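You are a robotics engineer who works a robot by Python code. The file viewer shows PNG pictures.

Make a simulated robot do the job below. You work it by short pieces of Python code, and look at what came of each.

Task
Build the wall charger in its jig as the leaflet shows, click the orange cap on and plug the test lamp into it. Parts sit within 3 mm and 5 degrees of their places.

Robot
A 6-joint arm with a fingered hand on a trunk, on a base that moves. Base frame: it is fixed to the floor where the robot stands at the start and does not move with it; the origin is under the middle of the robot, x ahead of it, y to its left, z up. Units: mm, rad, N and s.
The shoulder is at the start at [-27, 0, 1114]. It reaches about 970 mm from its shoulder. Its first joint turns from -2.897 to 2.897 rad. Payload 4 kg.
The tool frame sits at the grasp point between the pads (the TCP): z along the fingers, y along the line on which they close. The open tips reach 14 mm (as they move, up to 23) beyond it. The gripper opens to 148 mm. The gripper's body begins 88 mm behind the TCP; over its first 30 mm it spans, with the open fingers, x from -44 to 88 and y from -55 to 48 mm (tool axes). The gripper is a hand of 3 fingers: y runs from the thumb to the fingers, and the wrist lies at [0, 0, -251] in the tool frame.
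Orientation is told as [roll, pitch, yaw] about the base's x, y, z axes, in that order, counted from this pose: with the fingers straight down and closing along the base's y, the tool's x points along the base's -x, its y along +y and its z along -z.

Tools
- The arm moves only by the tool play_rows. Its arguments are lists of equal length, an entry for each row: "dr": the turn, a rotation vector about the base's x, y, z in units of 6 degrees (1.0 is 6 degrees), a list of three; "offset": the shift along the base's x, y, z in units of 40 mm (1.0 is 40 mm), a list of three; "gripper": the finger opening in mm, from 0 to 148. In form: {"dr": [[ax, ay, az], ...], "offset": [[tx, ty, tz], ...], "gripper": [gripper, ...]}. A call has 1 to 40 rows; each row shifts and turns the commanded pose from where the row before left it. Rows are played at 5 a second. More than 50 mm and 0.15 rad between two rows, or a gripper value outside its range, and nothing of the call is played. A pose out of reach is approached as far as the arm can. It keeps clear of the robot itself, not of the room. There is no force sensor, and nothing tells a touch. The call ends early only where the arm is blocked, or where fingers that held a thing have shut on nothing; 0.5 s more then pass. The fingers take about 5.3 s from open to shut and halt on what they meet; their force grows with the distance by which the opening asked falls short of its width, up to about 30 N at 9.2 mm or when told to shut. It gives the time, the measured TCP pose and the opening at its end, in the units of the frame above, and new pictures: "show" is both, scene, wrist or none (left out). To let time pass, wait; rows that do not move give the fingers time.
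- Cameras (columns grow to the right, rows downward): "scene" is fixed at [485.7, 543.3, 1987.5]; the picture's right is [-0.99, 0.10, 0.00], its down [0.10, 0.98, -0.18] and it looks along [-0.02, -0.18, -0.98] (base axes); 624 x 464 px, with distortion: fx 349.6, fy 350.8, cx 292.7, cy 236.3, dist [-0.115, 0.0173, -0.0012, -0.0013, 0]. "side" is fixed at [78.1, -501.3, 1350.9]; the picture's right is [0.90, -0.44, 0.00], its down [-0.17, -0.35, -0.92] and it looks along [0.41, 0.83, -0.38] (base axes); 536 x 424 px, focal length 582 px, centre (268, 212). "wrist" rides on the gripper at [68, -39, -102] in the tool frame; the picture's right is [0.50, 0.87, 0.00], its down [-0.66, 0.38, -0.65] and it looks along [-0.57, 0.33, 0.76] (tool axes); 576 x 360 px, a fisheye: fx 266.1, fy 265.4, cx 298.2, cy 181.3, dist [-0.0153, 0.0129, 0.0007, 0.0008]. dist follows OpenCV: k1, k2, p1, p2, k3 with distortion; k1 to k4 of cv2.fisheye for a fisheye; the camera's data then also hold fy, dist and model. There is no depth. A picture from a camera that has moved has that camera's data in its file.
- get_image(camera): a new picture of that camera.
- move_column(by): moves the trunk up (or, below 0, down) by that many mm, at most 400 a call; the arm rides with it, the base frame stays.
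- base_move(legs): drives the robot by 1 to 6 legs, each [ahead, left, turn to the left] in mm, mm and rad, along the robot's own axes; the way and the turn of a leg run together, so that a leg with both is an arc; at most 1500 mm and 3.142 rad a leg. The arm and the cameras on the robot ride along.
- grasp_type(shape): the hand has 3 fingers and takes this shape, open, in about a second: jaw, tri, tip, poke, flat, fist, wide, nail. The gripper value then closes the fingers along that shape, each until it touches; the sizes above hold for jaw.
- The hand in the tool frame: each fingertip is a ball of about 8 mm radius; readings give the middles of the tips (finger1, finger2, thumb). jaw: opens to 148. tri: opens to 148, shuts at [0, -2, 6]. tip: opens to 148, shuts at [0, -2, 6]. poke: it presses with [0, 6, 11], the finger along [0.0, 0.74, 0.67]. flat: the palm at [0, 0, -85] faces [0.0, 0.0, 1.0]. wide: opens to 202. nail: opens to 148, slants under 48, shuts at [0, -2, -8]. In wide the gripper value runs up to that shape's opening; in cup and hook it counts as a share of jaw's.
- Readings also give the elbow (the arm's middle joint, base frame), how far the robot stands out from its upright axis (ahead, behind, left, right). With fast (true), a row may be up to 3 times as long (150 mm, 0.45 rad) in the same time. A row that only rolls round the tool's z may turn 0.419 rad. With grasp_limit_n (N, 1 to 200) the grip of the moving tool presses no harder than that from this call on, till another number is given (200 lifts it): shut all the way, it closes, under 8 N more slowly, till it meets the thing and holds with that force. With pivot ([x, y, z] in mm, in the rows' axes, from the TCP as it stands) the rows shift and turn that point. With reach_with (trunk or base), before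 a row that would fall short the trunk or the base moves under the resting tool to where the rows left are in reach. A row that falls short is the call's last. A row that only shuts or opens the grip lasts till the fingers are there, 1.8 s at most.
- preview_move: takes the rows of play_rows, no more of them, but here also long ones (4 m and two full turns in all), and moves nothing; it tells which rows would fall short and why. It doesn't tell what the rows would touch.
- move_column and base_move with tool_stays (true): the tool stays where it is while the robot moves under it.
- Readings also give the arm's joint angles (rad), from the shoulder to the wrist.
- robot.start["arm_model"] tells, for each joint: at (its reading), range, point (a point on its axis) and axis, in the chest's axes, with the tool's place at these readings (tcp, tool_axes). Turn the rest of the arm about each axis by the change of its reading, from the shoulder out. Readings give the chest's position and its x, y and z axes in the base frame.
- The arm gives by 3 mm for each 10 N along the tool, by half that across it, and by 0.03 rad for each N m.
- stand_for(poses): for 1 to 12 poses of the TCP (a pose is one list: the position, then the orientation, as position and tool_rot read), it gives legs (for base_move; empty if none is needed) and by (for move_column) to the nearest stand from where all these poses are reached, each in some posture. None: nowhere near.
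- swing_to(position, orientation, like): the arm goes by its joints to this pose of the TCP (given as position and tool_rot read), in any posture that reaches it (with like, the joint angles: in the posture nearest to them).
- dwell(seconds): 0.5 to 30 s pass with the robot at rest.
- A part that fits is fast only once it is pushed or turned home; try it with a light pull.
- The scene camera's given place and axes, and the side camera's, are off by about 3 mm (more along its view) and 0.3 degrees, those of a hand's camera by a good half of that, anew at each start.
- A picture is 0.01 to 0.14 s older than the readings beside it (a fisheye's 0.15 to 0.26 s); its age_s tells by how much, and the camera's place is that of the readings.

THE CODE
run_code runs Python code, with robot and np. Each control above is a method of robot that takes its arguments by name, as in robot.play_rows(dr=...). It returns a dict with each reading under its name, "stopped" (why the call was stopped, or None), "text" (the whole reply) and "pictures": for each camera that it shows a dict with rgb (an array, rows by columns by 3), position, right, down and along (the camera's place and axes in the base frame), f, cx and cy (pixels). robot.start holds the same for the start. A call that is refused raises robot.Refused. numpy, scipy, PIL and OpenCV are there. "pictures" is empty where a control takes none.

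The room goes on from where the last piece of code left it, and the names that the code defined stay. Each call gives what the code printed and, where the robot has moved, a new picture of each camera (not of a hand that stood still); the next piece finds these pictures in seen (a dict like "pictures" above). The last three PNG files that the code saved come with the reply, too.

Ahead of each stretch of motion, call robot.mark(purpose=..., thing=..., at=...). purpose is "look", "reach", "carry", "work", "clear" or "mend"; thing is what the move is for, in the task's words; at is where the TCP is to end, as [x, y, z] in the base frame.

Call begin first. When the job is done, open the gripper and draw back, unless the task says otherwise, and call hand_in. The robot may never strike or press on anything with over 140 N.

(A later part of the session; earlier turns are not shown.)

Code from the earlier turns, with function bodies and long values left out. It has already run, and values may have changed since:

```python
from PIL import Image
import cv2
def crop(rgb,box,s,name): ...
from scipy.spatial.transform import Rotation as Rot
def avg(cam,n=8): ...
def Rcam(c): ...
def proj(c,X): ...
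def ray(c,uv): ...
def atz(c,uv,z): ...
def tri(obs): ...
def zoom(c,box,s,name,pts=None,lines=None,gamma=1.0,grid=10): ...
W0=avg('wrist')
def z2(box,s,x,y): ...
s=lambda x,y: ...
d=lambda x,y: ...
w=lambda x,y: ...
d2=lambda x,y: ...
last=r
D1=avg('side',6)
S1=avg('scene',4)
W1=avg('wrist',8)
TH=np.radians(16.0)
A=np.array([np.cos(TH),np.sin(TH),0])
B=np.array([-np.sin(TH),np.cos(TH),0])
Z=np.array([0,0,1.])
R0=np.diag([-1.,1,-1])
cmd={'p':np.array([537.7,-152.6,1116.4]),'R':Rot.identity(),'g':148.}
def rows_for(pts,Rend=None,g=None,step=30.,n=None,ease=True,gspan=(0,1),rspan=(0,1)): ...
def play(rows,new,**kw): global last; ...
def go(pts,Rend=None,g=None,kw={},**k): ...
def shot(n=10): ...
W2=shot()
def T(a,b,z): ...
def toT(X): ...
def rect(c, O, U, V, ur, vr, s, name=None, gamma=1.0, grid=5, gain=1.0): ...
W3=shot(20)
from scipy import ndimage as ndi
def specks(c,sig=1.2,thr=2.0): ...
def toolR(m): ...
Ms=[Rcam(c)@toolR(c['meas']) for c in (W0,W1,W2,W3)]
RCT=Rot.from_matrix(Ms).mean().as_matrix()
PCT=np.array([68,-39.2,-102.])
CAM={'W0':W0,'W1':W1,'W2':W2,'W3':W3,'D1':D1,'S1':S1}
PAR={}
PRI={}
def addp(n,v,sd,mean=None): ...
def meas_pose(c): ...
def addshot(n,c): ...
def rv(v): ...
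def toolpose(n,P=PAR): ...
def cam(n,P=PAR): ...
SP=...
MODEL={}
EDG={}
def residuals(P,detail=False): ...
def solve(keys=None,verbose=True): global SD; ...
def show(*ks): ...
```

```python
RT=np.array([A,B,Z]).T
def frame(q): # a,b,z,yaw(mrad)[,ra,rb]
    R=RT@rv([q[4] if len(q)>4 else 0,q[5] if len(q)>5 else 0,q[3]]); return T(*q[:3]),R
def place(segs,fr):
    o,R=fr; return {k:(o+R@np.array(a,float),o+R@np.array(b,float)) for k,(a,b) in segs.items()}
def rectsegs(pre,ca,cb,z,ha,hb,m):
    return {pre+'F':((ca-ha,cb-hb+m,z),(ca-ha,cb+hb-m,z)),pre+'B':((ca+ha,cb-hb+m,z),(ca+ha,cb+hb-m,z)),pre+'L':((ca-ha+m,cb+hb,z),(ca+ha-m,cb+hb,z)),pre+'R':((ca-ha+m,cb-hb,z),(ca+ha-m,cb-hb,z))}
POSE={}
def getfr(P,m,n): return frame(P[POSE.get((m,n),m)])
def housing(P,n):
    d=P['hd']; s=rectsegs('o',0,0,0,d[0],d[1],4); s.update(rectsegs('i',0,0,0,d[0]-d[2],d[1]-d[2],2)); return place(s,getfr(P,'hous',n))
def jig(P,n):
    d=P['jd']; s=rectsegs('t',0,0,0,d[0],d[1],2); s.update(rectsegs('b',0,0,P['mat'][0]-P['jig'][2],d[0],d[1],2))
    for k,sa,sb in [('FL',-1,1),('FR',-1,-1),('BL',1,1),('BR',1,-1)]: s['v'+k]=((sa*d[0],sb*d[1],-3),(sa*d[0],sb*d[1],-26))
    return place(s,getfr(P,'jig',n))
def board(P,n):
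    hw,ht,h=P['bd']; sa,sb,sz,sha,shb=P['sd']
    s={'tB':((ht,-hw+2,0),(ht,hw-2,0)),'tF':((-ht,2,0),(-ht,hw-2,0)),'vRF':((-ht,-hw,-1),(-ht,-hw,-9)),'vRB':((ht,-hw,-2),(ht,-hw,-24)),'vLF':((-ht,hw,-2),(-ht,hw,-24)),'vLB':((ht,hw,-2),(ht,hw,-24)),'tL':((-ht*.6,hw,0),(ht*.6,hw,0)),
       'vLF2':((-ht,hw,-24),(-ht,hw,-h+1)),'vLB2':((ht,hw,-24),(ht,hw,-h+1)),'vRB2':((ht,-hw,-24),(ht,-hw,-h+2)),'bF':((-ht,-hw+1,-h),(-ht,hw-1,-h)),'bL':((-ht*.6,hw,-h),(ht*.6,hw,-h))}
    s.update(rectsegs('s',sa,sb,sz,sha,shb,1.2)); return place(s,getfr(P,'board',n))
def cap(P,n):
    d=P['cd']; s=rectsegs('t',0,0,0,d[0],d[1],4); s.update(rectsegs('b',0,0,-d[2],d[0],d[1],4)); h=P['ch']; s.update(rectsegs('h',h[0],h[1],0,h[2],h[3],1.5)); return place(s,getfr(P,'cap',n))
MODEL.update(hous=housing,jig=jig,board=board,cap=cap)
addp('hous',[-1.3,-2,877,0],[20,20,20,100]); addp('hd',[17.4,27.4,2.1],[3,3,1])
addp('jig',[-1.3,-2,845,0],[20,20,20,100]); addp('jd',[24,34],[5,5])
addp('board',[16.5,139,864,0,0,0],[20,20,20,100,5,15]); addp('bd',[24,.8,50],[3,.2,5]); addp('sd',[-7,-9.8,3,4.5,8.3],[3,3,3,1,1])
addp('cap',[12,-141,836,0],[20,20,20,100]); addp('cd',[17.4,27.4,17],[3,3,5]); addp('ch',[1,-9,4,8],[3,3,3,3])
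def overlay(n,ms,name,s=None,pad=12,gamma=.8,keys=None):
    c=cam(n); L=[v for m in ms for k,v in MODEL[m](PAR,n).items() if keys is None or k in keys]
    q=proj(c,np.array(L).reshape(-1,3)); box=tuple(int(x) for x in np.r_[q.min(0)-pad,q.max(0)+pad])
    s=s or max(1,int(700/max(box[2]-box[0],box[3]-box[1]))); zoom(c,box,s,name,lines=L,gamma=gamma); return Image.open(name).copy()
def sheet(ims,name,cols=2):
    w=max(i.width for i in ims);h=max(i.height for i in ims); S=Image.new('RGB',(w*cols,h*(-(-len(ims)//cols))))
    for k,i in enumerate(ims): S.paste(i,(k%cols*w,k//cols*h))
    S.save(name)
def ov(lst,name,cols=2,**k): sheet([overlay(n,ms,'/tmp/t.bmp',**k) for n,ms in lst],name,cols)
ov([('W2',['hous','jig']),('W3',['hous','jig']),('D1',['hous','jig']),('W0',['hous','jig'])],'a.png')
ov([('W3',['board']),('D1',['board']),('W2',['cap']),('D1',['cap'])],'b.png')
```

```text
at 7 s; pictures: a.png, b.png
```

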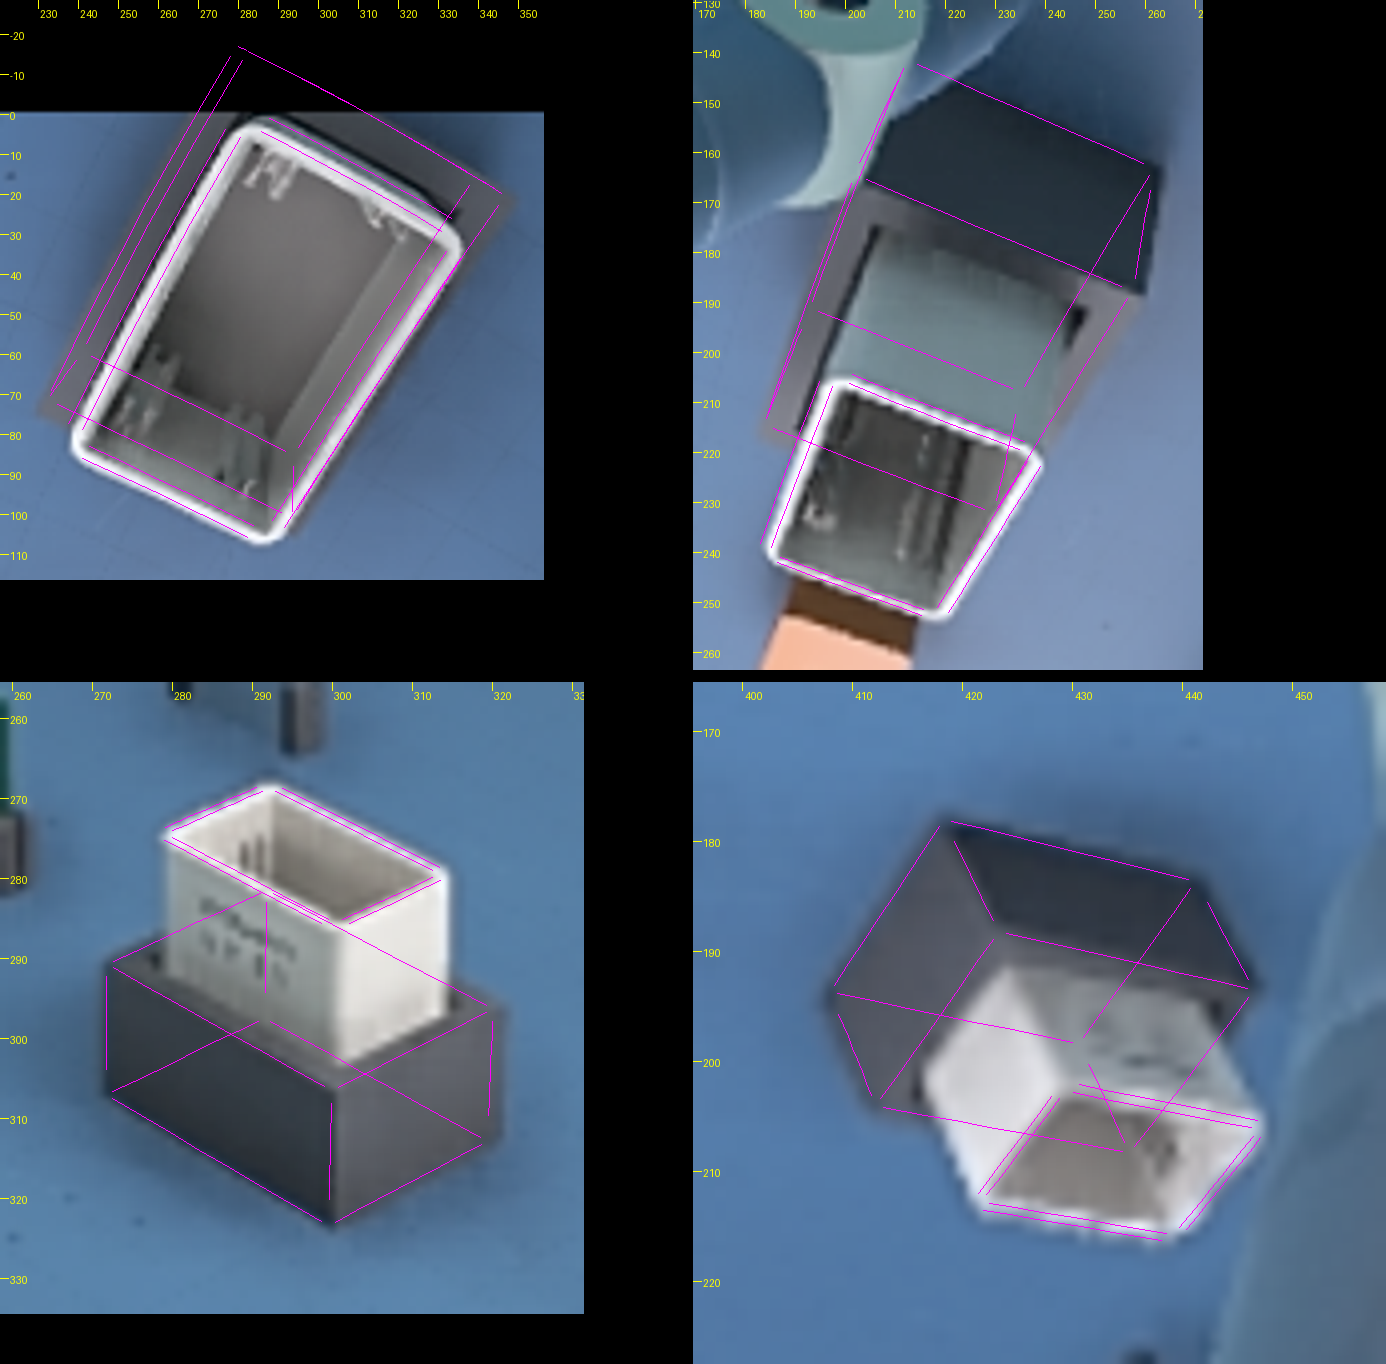

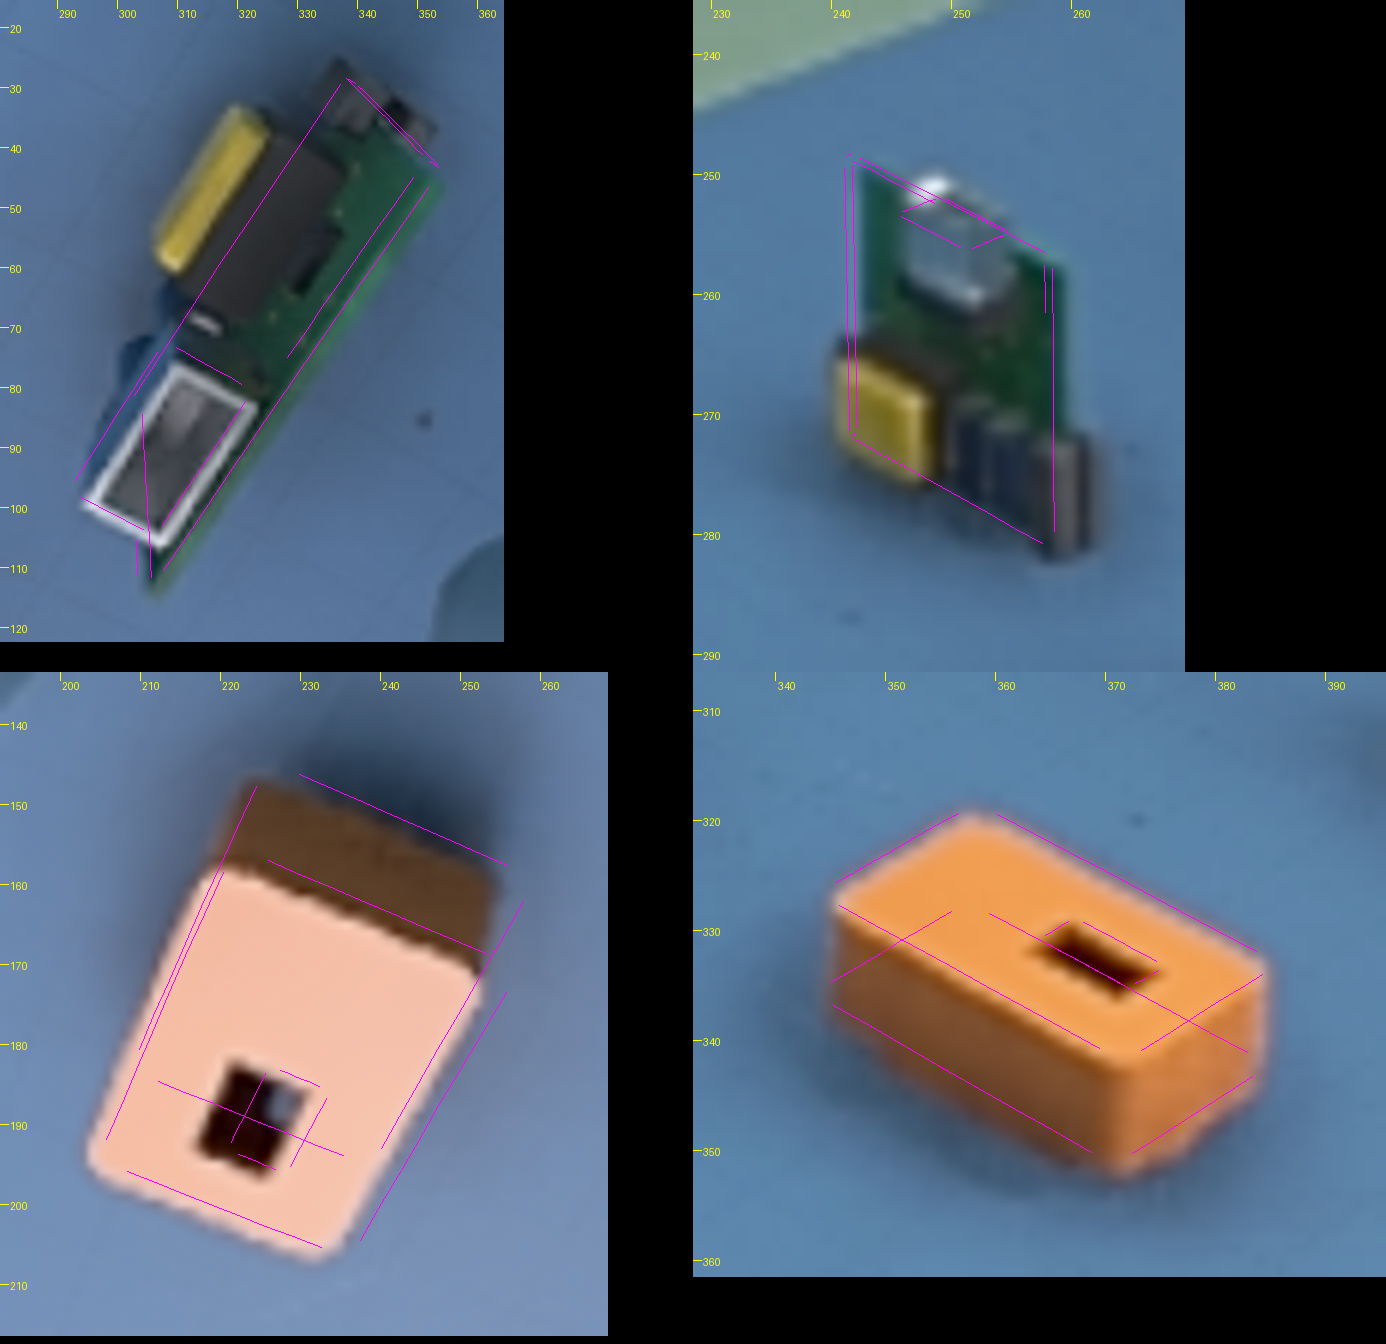

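```python
def lin(n):
    c=CAM[n]
    if 'lin' not in c: c['lin']=(c['rgb']/255.)**1.5
    return c['lin']
def camray(c,uv):
    return np.array([c['right'],c['down'],c['along']])@ray(c,uv)
SPEC={}
def detect(n,m,spec=None,rng=2.0,wt=.25):
    # spec: {key: None | dict(t=(t0,t1),pol=vector toward bright side, ch=colour weights)}
    if spec is None: spec=SPEC[n,m]
    if isinstance(spec,str): spec={k:{} for k in spec.split()}
    SPEC[n,m]=spec
    c=cam(n); I=lin(n); segs=MODEL[m](PAR,n); E={}
    for k,o in spec.items():
        a,b=segs[k]; t0,t1=o.get('t',(0,1)); a,b=a+(b-a)*t0,a+(b-a)*t1
        Lp=np.linalg.norm(np.diff(proj(c,[a,b]),axis=0)); nc=int(np.clip(Lp/11,1,5)); rays=[]
        for j in range(nc):
            ts=np.linspace(j/nc,(j+1)/nc,15); X=a+np.outer(ts,b-a); q=proj(c,X)
            d=q[-1]-q[0]; d/=np.linalg.norm(d); nn=np.array([-d[1],d[0]])
            r_=o.get('rng',rng); ss=np.arange(-r_-1.5,r_+1.51,.1); Q=q[:,None]+ss[None,:,None]*nn
            if q.min()<1.5 or q[:,0].max()>I.shape[1]-2 or q[:,1].max()>I.shape[0]-2: continue
            pr=cv2.remap(I.astype(np.float32),Q[...,0].astype(np.float32),Q[...,1].astype(np.float32),cv2.INTER_LINEAR,borderMode=cv2.BORDER_REPLICATE).mean(0)
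            g=ndi.gaussian_filter1d(pr,5,axis=0,order=1,mode='nearest')
            w=np.array(o.get('ch',[.3,.59,.11]))
            if 'pol' in o: G=(g@w)*np.sign((proj(c,X[7]+o['pol'])[0]-q[7])@nn)
            elif 'ch' in o: G=np.abs(g@w)
            else: G=np.sqrt((g@w)**2*3+(g**2).sum(1))
            G[np.abs(ss)>r_]=-1; i=G.argmax()
            if abs(ss[i])>r_-.12: continue
            rays.append(camray(c,q[7]+ss[i]*nn))
        if rays: E[k]=(np.array(rays),o.get('wt',wt))
    EDG[n,m]=E
DIRS=dict(F=-A,B=A,L=B,R=-B)
def sp(s,bright_in=(),bright_out=(),**extra):
    o={}
    for k in s.split():
        o[k]={}
        if k[:-1] in bright_in: o[k]['pol']=-DIRS[k[-1]]
        if k[:-1] in bright_out: o[k]['pol']=DIRS[k[-1]]
        o[k].update(extra.get(k,{}))
    return o
hs=lambda s,**e:sp(s,['o'],['i'],**e)
PAR['jd'][:]=[25,35]; PAR['hous'][:3]=[-1.5,-2.6,877]; PAR['jig'][:2]=[-1.5,-2.6]; PAR['board'][:2]=[17.2,137.7]; PAR['cap'][:2]=[10.5,-143]
detect('W2','hous',hs('oF oB oR iB iR iL oL',oL=dict(t=(.3,1))))
detect('W3','hous',hs('oF oB oR iB iR iL oL iF'))
detect('D1','hous',hs('oL oB',oL=dict(wt=.4),oB=dict(wt=.4)))
detect('W2','jig',sp('tF tL tB',tF=dict(t=(0,.7)),tL=dict(t=(.55,1)),tB=dict(t=(.6,1))))
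detect('W3','jig',sp('tF tL tB vBL bL',tB=dict(t=(.5,1)),bL=dict(t=(.3,1))))
detect('D1','jig','vFL vFR vBR bF bR'); detect('W0','jig','vFR vBR vFL bF bR')
detect('W3','board',sp('tB tF vLF vRF sF sB sL sR tL',['s'],vLF=dict(t=(0,.9)),tB=dict(ch=[0,-1,1],pol=A),tF=dict(pol=A),tL=dict(ch=[0,-1,1],pol=B,wt=.5)))
detect('D1','board',sp('vLF vRB tB',tB=dict(t=(0,.15),wt=.4)))
cs_=lambda s,**e:sp(s,['t'],['h'],**e)
detect('W2','cap',cs_('tF tB tL tR hF hL hR hB',hB=dict(t=(0,.5)))); detect('D1','cap',cs_('tF tB tL tR hF hB')); detect('W3','cap',cs_('tF tB tL tR hF hL hR hB'));detect('W0','cap',cs_('tF tB tL tR'));detect('W1','cap',cs_('tF tB tL tR'))
solve()
for k in list(SPEC): detect(*k,rng=1.3)
solve(); show('he','D','S','mat','W2','W3','hous','hd','jig','jd','board','bd','sd','cap','cd','ch')
def resid(n=None):
    for k,v in residuals(PAR,True).items():
        if n is None or n in k: print(k,np.round(v*.25,2))
resid()
ov([('W3',['board']),('D1',['board']),('W2',['hous']),('W3',['hous'])],'b.png')
```

```text
rms 0.9009474564922698
rms 0.6782877969400346
he [-0.15  1.26  1.09 -3.43 -4.49 -1.51] +- [0.99 0.99 1.61 1.54 1.38 1.8 ]
D [-1.3  -4.11  3.02 -0.5  -0.69 -1.38] +- [2.17 2.07 2.32 1.87 1.8  2.02]
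S [-0.86  0.11  3.52 -1.62  0.32 -4.97] +- [3.32 3.25 3.31 2.77 2.87 2.63]
mat [812.27] +- [1.81]
W2 [-0.15 -0.02 -0.08 -0.26 -0.37 -0.47] +- [0.37 0.4  0.37 1.09 1.03 0.9 ]
W3 [0.17 0.04 0.01 0.07 0.06 0.6 ] +- [0.39 0.41 0.39 1.05 1.08 0.92]
hous [ -0.75  -2.76 876.44   4.69] +- [0.82 0.88 1.73 2.95]
hd [17.17 27.15  2.07] +- [0.06 0.09 0.05]
jig [ -1.98  -2.82 846.58  -1.77] +- [0.81 0.87 1.77 4.03]
jd [24.37 35.95] +- [0.11 0.24]
board [ 18.35 137.97 861.72   2.23  -0.68   6.06] +- [ 0.96  1.03  2.01  5.01  4.89 14.35]
bd [24.15  0.88 50.  ] +- [0.23 0.06 5.  ]
sd [-7.   -9.95  3.01  4.38  8.3 ] +- [0.68 0.92 2.73 0.12 0.2 ]
cap [   9.63 -142.96  836.45    2.53] +- [0.7  0.77 1.77 7.44]
cd [17.18 27.23 17.  ] +- [0.09 0.15 5.  ]
ch [-0.04 -8.13  5.12  8.43] +- [0.18 0.28 0.14 0.22]
('sp', 'W0') [ 0.09  0.07 -0.01  0.03 -0.05  0.05  0.07 -0.12]
('sp', 'W1') [ 0.02 -0.02  0.07  0.02  0.04 -0.09 -0.03 -0.33  0.23  0.55  0.08 -0.01  0.01  0.17]
('sp', 'W2') [-0.11  0.01  0.03  0.19  0.04  0.   -0.06 -0.   -0.05 -0.09  0.04  0.03  0.    0.    0.    0.    0.    0.    0.    0.  ]
('sp', 'W3') [ 0.08  0.05  0.07 -0.03  0.    0.03 -0.06  0.04  0.04 -0.01 -0.    0.    0.   -0.  ]
('sp', 'D1') [ 0.04 -0.09  0.03  0.07 -0.05  0.03  0.09 -0.09 -0.07  0.07 -0.01 -0.09  0.08  0.27  0.08 -0.12 -0.1   0.11 -0.06 -0.03]
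('sp', 'S1') [-0.22  0.11  0.24 -0.19 -0.06 -0.09  0.03  0.33  0.01 -0.13]
('W2', 'hous', 'oF') [ 0.01 -0.   -0.01  0.08  0.07]
('W2', 'hous', 'oB') [-0.3  -0.2  -0.2  -0.2  -0.11]
('W2', 'hous', 'oR') [-0.19 -0.29 -0.29 -0.2 ]
('W2', 'hous', 'iB') [0.25 0.24 0.24 0.23 0.22]
('W2', 'hous', 'iR') [0.16 0.26 0.26 0.16]
('W2', 'hous', 'iL') [0.24 0.34 0.34 0.54]
('W2', 'hous', 'oL') [-0.41 -0.41 -0.52]
('W3', 'hous', 'oF') [-0.04 -0.23 -0.32]
('W3', 'hous', 'oB') [-0.09  0.02 -0.06]
('W3', 'hous', 'oR') [0.41 0.42]
('W3', 'hous', 'iB') [-0.12 -0.01  0.  ]
('W3', 'hous', 'iR') [-0.2  -0.19]
('W3', 'hous', 'iL') [0.13 0.03 0.04]
('W3', 'hous', 'oL') [-0.2  -0.09 -0.19]
('W3', 'hous', 'iF') [0.1  0.11 0.12]
('D1', 'hous', 'oL') [-0.24]
('D1', 'hous', 'oB') [0.14]
('W2', 'jig', 'tF') [-0.05  0.06  0.06 -0.13 -0.12]
('W2', 'jig', 'tL') [-0.08]
('W2', 'jig', 'tB') [-0.01 -0.19]
('W3', 'jig', 'tF') [ 0.05 -0.02 -0.1   0.83]
('W3', 'jig', 'tL') [ 0.25 -0.04 -0.12  0.09 -0.1 ]
('W3', 'jig', 'bL') [ 0.09  0.01 -0.08]
('D1', 'jig', 'vFL') [-0.24]
('D1', 'jig', 'vFR') [0.18]
('D1', 'jig', 'vBR') [-0.59]
('D1', 'jig', 'bF') [ 0.12 -0.06]
('D1', 'jig', 'bR') [-0.18]
('W0', 'jig', 'vFR') [0.3]
('W0', 'jig', 'vBR') [-0.56]
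('W0', 'jig', 'vFL') [0.19]
('W0', 'jig', 'bF') [ 0.01 -0.27]
('W0', 'jig', 'bR') [-0.2]
('W3', 'board', 'tB') [ 0.14  0.03  0.03 -0.08  0.01]
('W3', 'board', 'tF') [ 0.08  0.07 -0.12]
('W3', 'board', 'vLF') [-0.05]
('W3', 'board', 'vRF') [-0.1]
('W3', 'board', 'sF') [ 0.01 -0.  ]
('W3', 'board', 'sB') [ 0. -0.]
('W3', 'board', 'sL') [0.]
('W3', 'board', 'sR') [0.]
('W3', 'board', 'tL') [-0.14]
('D1', 'board', 'vLF') [-0.11]
('D1', 'board', 'vRB') [0.29]
('D1', 'board', 'tB') [-0.3]
('W2', 'cap', 'tF') [-0.03  0.06  0.04]
('W2', 'cap', 'tB') [-0.04  0.04 -0.08]
('W2', 'cap', 'tL') [0.07 0.06]
('W2', 'cap', 'tR') [ 0.01 -0.  ]
('W2', 'cap', 'hF') [-0.07]
('W2', 'cap', 'hL') [0.01]
('W2', 'cap', 'hR') [-0.]
('W2', 'cap', 'hB') [0.11]
('D1', 'cap', 'tF') [-0.2  -0.21]
('D1', 'cap', 'tB') [0.09 0.09]
('D1', 'cap', 'tL') [-0.07]
('D1', 'cap', 'tR') [0.13]
('D1', 'cap', 'hF') [0.14]
('D1', 'cap', 'hB') [-0.32]
('W3', 'cap', 'tF') [0.04]
('W3', 'cap', 'tB') [0.03]
('W3', 'cap', 'tL') [-0.02]
('W3', 'cap', 'tR') [-0.]
('W3', 'cap', 'hF') [0.01]
('W3', 'cap', 'hL') [-0.04]
('W3', 'cap', 'hR') [-0.]
('W3', 'cap', 'hB') [0.]
('W0', 'cap', 'tF') [0.01]
('W0', 'cap', 'tB') [0.01]
('W0', 'cap', 'tL') [-0.1]
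('W0', 'cap', 'tR') [0.02]
('W1', 'cap', 'tF') [0.09]
('W1', 'cap', 'tB') [-0.01]
('W1', 'cap', 'tL') [-0.09]
('W1', 'cap', 'tR') [-0.16]
at 7 s; pictures: b.png
```

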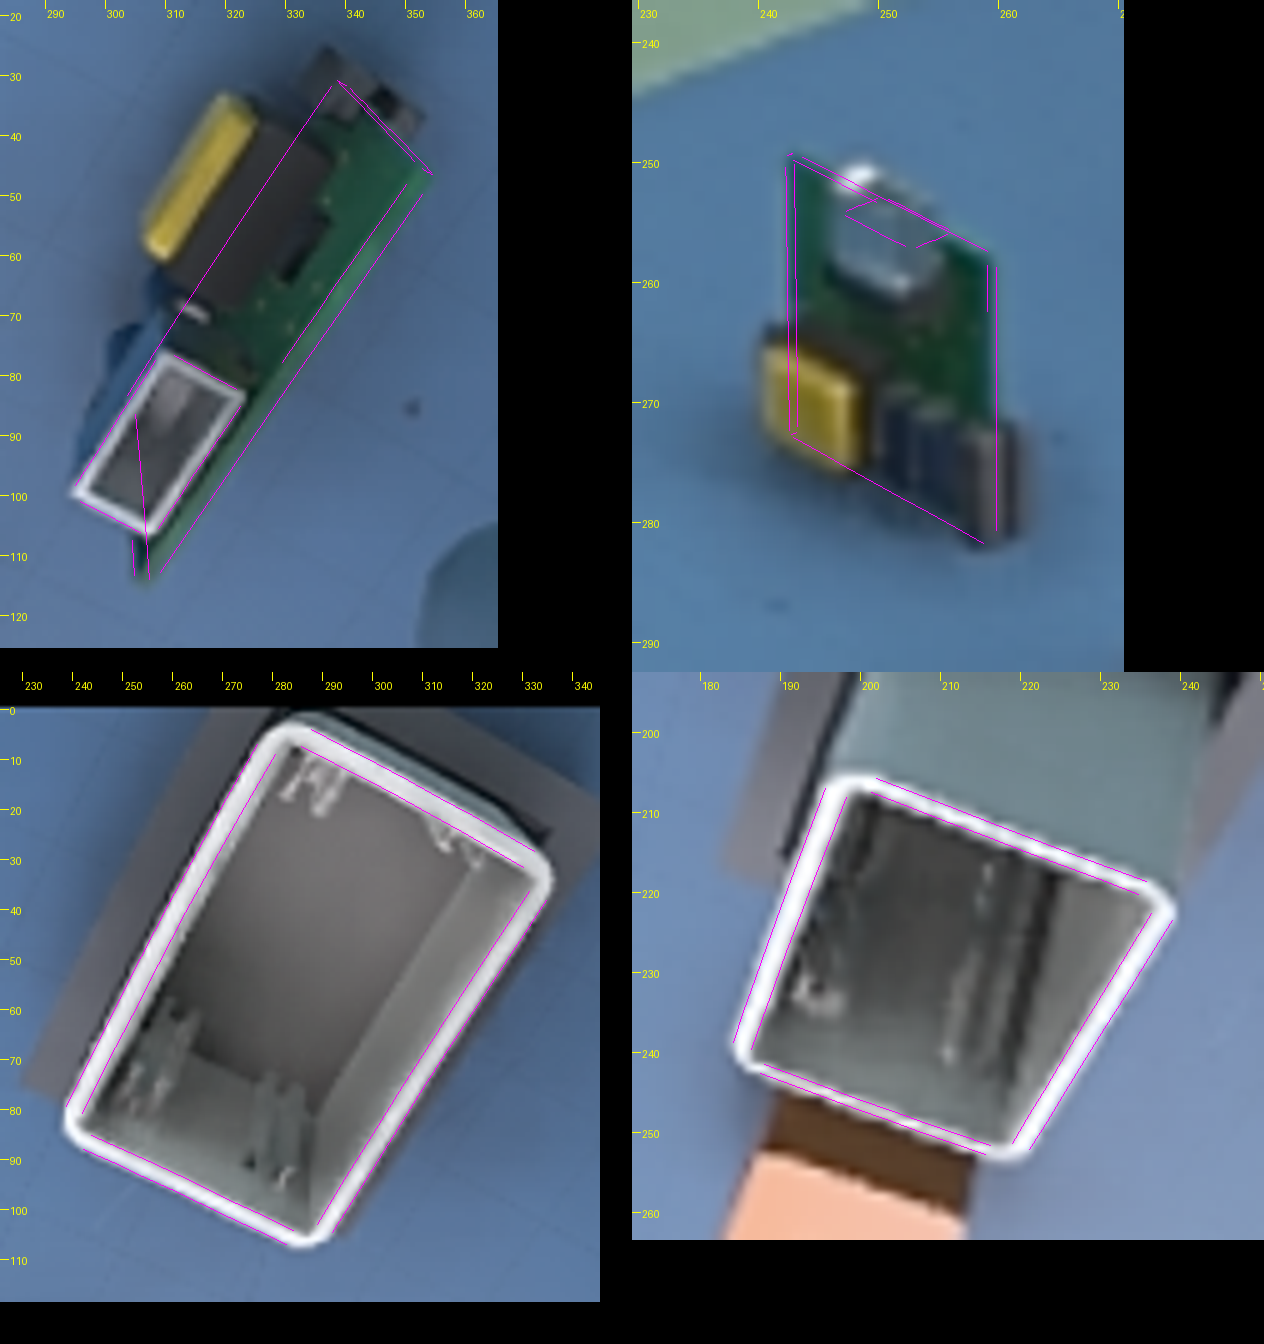

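```python
# make my book-keeping of the commanded pose agree with the mean of the readings
bias=np.mean([toolpose(n)[0]-CAM[n]['cmd']['p'] for n in ('W1','W2','W3')],0); print(bias)
cmd['p']=cmd['p']+bias; cmd['R']=Rot.from_rotvec([0,0,-.0024])*cmd['R']
for n in ('W1','W2','W3'): CAM[n]['cmd']['p']=CAM[n]['cmd']['p']+bias; CAM[n]['cmd']['R']=Rot.from_rotvec([0,0,-.0024])*CAM[n]['cmd']['R']
RY=Rot.from_euler('z',TH-np.pi/2+.002)
G=T(17.6,134.8,864)
robot.mark(purpose="reach",thing="circuit board",at=G.tolist())
go([T(17.6,134.8,890),G],RY,g=44,n=7)
W4=shot(16); addshot('W4',W4); CAM['D4']=avg('side',4)
ov([('W4',['board']),('D4',['board'])],'a.png',pad=40)
ov([('W4',['hous','jig']),('W4',['cap'])],'b.png')
```

```text
[-0.4  -0.39 -0.77]
t 8.8 stopped None cmd [479.26 382.43 864.  ] meas-cmd [-0.76  1.07  2.  ] rot [0.002, 0.002, -1.293] cmdrot [0.0, 0.0, -1.29] gap 43.5 tips [[24.6, 15.6, 4.6], [-24.5, 15.0, 5.8], [-0.6, -30.3, 6.5]]
at 9 s; pictures: scene, wrist, side, a.png, b.png
```

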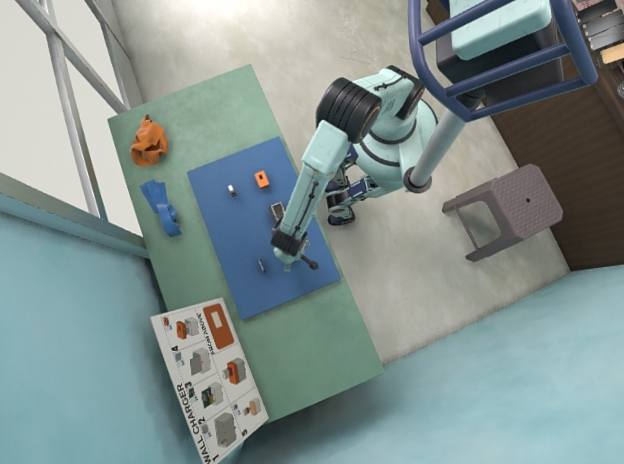

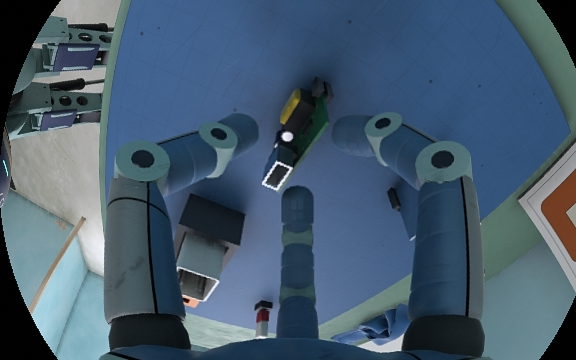

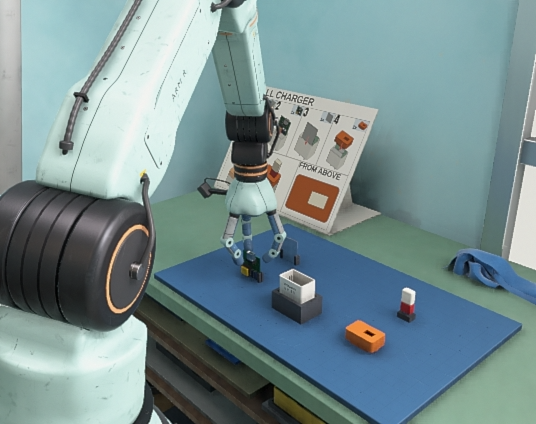

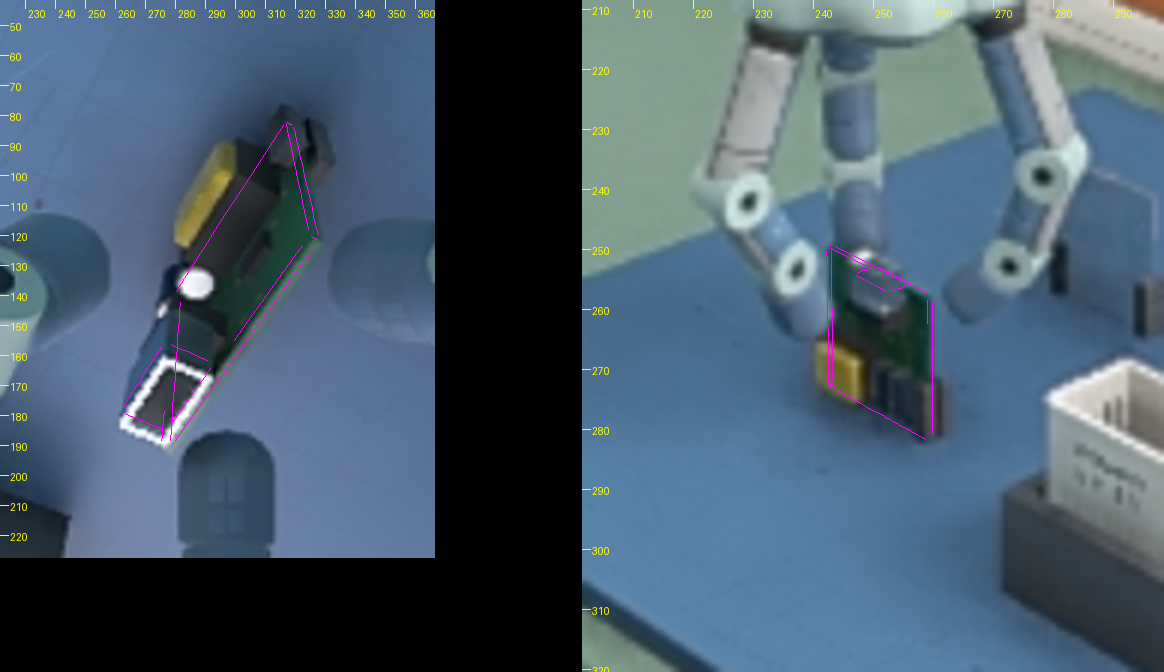

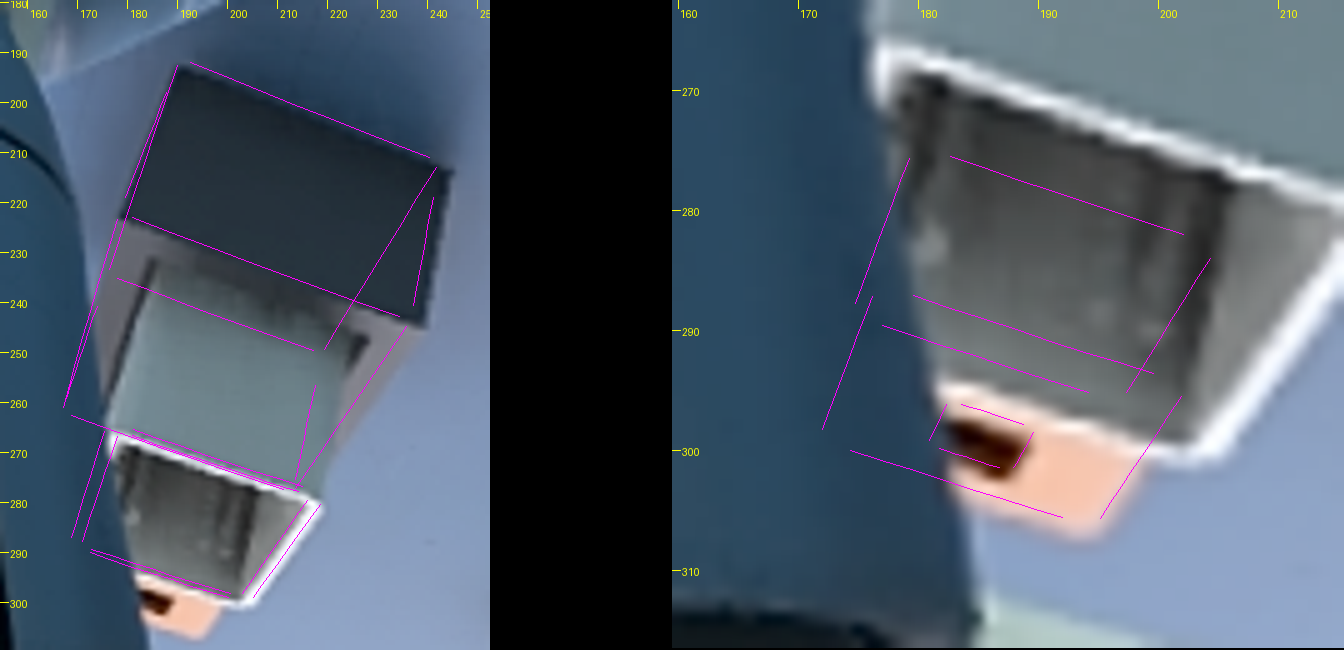

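```python
def match(n,tol=2.2,add=True,thr=1.0):
    c=cam(n); S=np.array(specks(c,1.1,thr)); cnt=0
    if len(S)==0: return
    for k in SP:
        q=proj(c,T(*PAR[k],PAR['mat'][0]))[0]; dd=np.hypot(*(S[:,:2]-q).T); i=dd.argmin()
        if dd[i]<tol and np.sort(dd)[1]>5:
            # surround must be even
            u,v=S[i,:2]; ring=np.array([c['rgb'][int(round(v+4*np.sin(t))),int(round(u+4*np.cos(t)))].mean() for t in np.arange(0,6.28,.5)])
            if np.ptp(ring)<12: SP[k][n]=tuple(S[i,:2]); cnt+=1
    print(n,'matched',cnt)
match('W4',3);match('W3');match('W2')
PAR['sd'][:3]=[-8,-8.1,7]; PRI['sd']=(PAR['sd'].copy(),PRI['sd'][1]); PAR['jd'][:]=[25.6,35.7]; PAR['jig'][0]=-.8
detect('W3','jig');detect('W2','jig')
detect('W4','jig',sp('tL vBL bL vFL tB',tB=dict(t=(.5,1))),rng=2.5)
detect('W4','hous',hs('oB iB oL iL',oL=dict(t=(.1,1)),iL=dict(t=(.1,1))),rng=2.5)
solve()
bspec=lambda:sp('tB tF vLF sF sB sL sR tL',['s'],vLF=dict(t=(0,.9),ch=[0,-1,1],pol=B),tB=dict(ch=[0,-1,1],pol=A),tF=dict(pol=A),tL=dict(ch=[0,-1,1],pol=B,wt=.5))
b_=bspec(); b_['vLB']=b_.pop('vLF'); b_['vLB']['pol']=A
detect('W4','board',b_)
solve(); show('he','mat','W2','W3','W4','hous','hd','jig','jd','board','bd','sd'); resid('W4')
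def tipsT(n):
    p,R=toolpose(n); return np.array([toT(p+R@np.array(t)) for t in CAM[n]['meas']['fingertips']])
print('tool',toT(toolpose('W4')[0]),'cmd',toT(cmd['p']));print(tipsT('W4'))
def tipcirc(P,n,r=8):
    w='W'+n[1:]; p,R=toolpose(w); c=cam(n); o={}
    for i,t in enumerate(CAM[w]['meas']['fingertips']):
        X=p+R@np.array(t); v=X-c['position']; v/=np.linalg.norm(v); e1=np.cross(v,Z); e1/=np.linalg.norm(e1); e2=np.cross(v,e1)
        C=[X+r*(np.cos(a)*e1+np.sin(a)*e2) for a in np.linspace(0,2*np.pi,21)]
        for j in range(20): o[i,j]=(C[j],C[j+1])
    return o
MODEL['tips']=tipcirc
ov([('W4',['board','tips']),('D4',['board','tips'])],'a.png')
ho=frame(PAR['hous'])[0]
rect(cam('W2'),ho-10*Z,-B,A,(-35,35),(-22,22),18,'b.png',gamma=.7)
```

```text
W4 matched 5
W3 matched 9
W2 matched 10
rms 0.6340346696099168
rms 0.6250362921274687
he [-0.57  1.31  1.12 -4.01 -3.88 -1.36] +- [0.95 0.95 1.61 1.32 1.23 1.7 ]
mat [812.7] +- [1.75]
W2 [-0.19  0.21  0.25 -0.5  -0.44 -0.48] +- [0.34 0.38 0.33 0.99 0.98 0.83]
W3 [0.19 0.29 0.58 0.2  0.03 0.39] +- [0.3  0.31 0.3  0.87 0.93 0.75]
W4 [ 0.01 -0.5  -1.02  0.31  0.33  0.29] +- [0.33 0.35 0.32 0.95 0.96 0.83]
hous [ -0.58  -2.83 876.89   4.41] +- [0.76 0.83 1.69 2.84]
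hd [17.17 27.12  2.08] +- [0.06 0.08 0.05]
jig [ -0.65  -2.56 846.94   1.32] +- [0.75 0.81 1.71 3.16]
jd [25.55 35.54] +- [0.08 0.21]
board [ 18.48 137.95 862.66   2.22  -1.26   3.55] +- [ 0.89  0.94  1.78  3.79  4.69 12.27]
bd [24.12  0.88 50.  ] +- [0.18 0.04 5.  ]
sd [-8.26 -8.21  8.21  4.25  8.01] +- [0.24 0.31 0.54 0.05 0.08]
('sp', 'W4') [ 0.   -0.15 -0.04 -0.   -0.04 -0.04  0.02 -0.04 -0.12  0.03]
('W4', 'jig', 'tL') [ 0.02  0.05 -0.02 -0.09 -0.06]
('W4', 'jig', 'vBL') [0.1]
('W4', 'jig', 'bL') [ 0.06 -0.    0.03 -0.03]
('W4', 'jig', 'vFL') [-0.18 -0.17]
('W4', 'jig', 'tB') [-0.21]
('W4', 'hous', 'oB') [0.08 0.01]
('W4', 'hous', 'iB') [0.03 0.06]
('W4', 'hous', 'oL') [-0.3  -0.28]
('W4', 'hous', 'iL') [0.29 0.31]
('W4', 'board', 'tB') [-0.02  0.08  0.09 -0.01 -0.01]
('W4', 'board', 'tF') [0.   0.   0.01]
('W4', 'board', 'sF') [-0.22 -0.01]
('W4', 'board', 'sB') [ 0.19 -0.02]
('W4', 'board', 'sL') [-0.08]
('W4', 'board', 'sR') [0.1]
('W4', 'board', 'tL') [-0.02]
('W4', 'board', 'vLB') [0.]
tool [ 17.21 135.81 864.36] cmd [ 17.6 134.8 864. ]
[[ 32.84 160.41 859.85]
 [ 32.2  111.31 858.5 ]
 [-13.08 135.25 857.83]]
at 9 s; pictures: a.png, b.png
```

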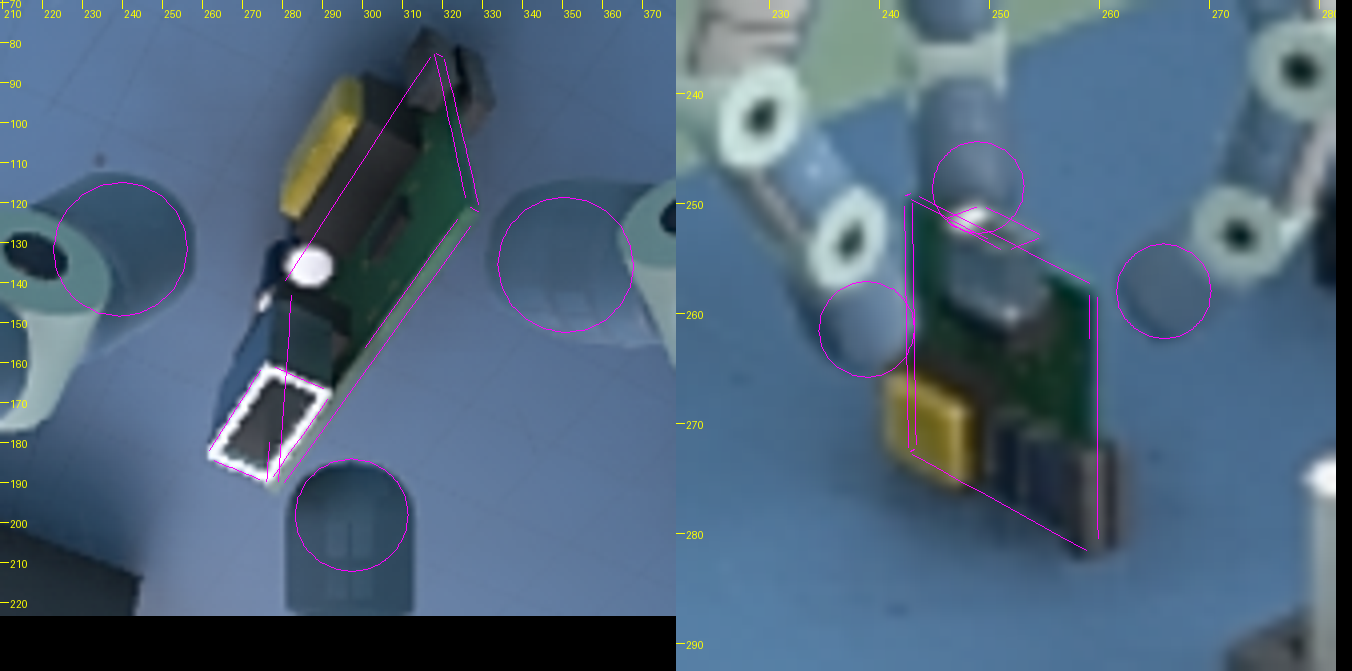

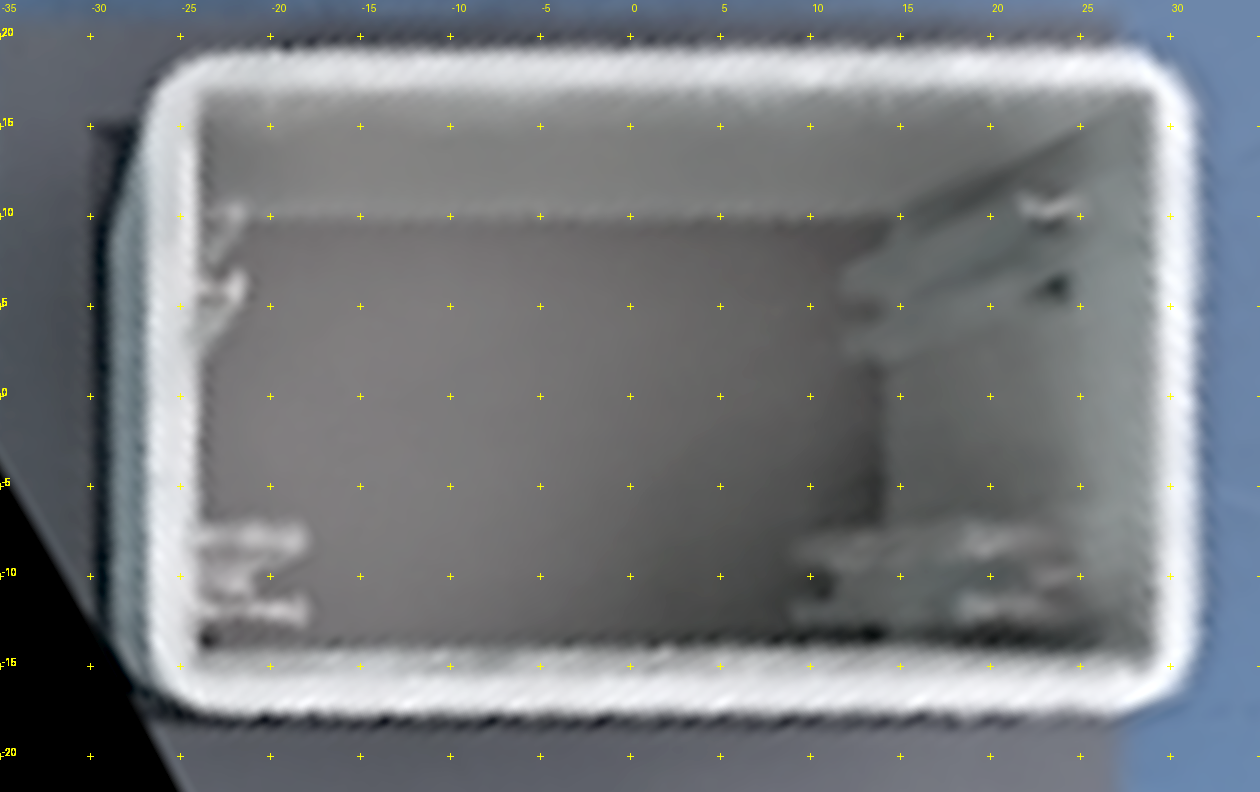

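```python
go([cmd['p']+.4*A-.8*B+.7*Z],g=18,n=5,kw=dict(grasp_limit_n=15))
W5=shot(16); addshot('W5',W5); CAM['D5']=avg('side',4)
match('W5',3); detect('W5','jig',sp('tL vBL bL vFL tB',tB=dict(t=(.5,1))),rng=2.5); solve(['W5'])
print('tool',toT(toolpose('W5')[0]),'cmd',toT(cmd['p']));print(tipsT('W5'))
ov([('W5',['board','tips']),('D5',['board','tips'])],'a.png')
```

```text
t 11.3 stopped None cmd [479.87 381.77 864.7 ] meas-cmd [-1.07  0.93  1.  ] rot [0.002, 0.002, -1.293] cmdrot [0.0, 0.0, -1.29] gap 22.4 tips [[7.3, 7.3, 1.3], [-6.2, 7.4, 0.9], [0.7, -16.3, 3.6]]
W5 matched 6
rms 0.6152691243977405
tool [ 17.66 134.87 865.43] cmd [ 18.  134.  864.7]
[[ 24.97 142.16 864.17]
 [ 25.05 128.66 864.53]
 [  1.37 135.61 861.81]]
at 11 s; pictures: scene, wrist, side, a.png
```

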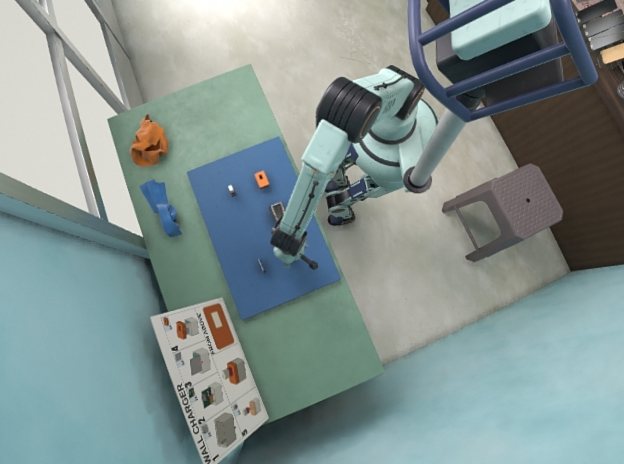

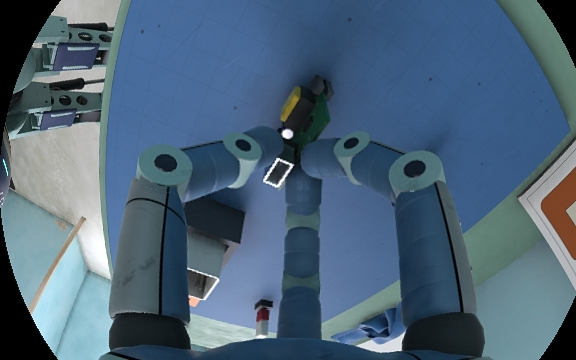

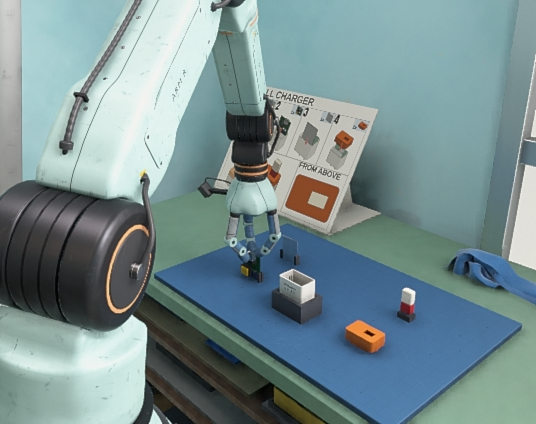

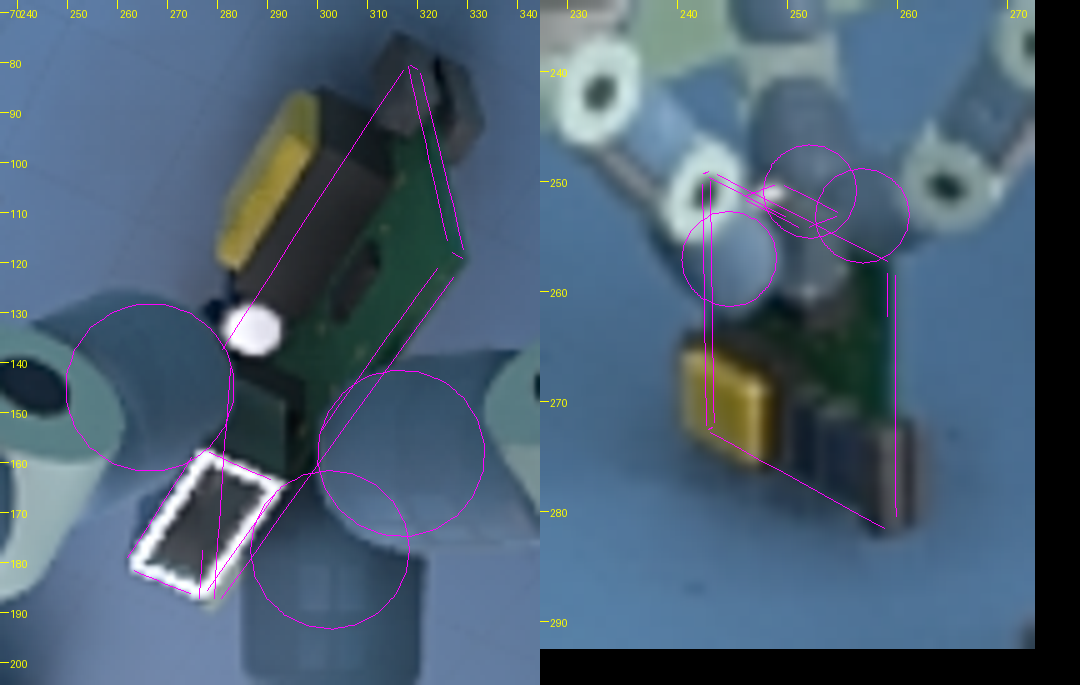

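```python
print(last['text'])
zoom(W5,(235,100,345,205),10,'a.png',gamma=.55)
ims=[]
for n in ('D4','D5'):
    zoom(CAM[n],(215,215,290,290),9,'/tmp/t.bmp',gamma=.7); ims.append(Image.open('/tmp/t.bmp').copy())
sheet(ims,'b.png')
rect(cam('W5'),T(18.48,137.95,863),-B,A,(-30,30),(-28,22),20,'c.png',gamma=.55)
```

```text
time: 11.3
position: [478.8, 382.7, 865.7]
tool_rot: [0.002, 0.002, -1.293]
finger_gap: 22.4
shape: jaw
fingertips: [[7.3, 7.3, 1.3], [-6.2, 7.4, 0.9], [0.7, -16.3, 3.6]]
joint angles: [-0.833, 0.635, 0.0, 1.752, -0.173, 0.663, 0.684]
elbow: [332.3, 184.4, 1364.3]
joints allow a turn about the tool's z of: [2.269, -3.665]
trunk travel left (down, up): [-264.0, 52.0]
robot x, y, heading: [155.4, 0.9, -0.001]
stands out: [383.0, 285.0, 463.0, 260.0]
chest position: [96.8, -1.1, 1118.1]
chest axes: [[0.9898, -0.0022, -0.1428], [0.0022, 1.0, 0.0], [0.1428, -0.0004, 0.9898]]
at 11 s; pictures: a.png, b.png, c.png
```

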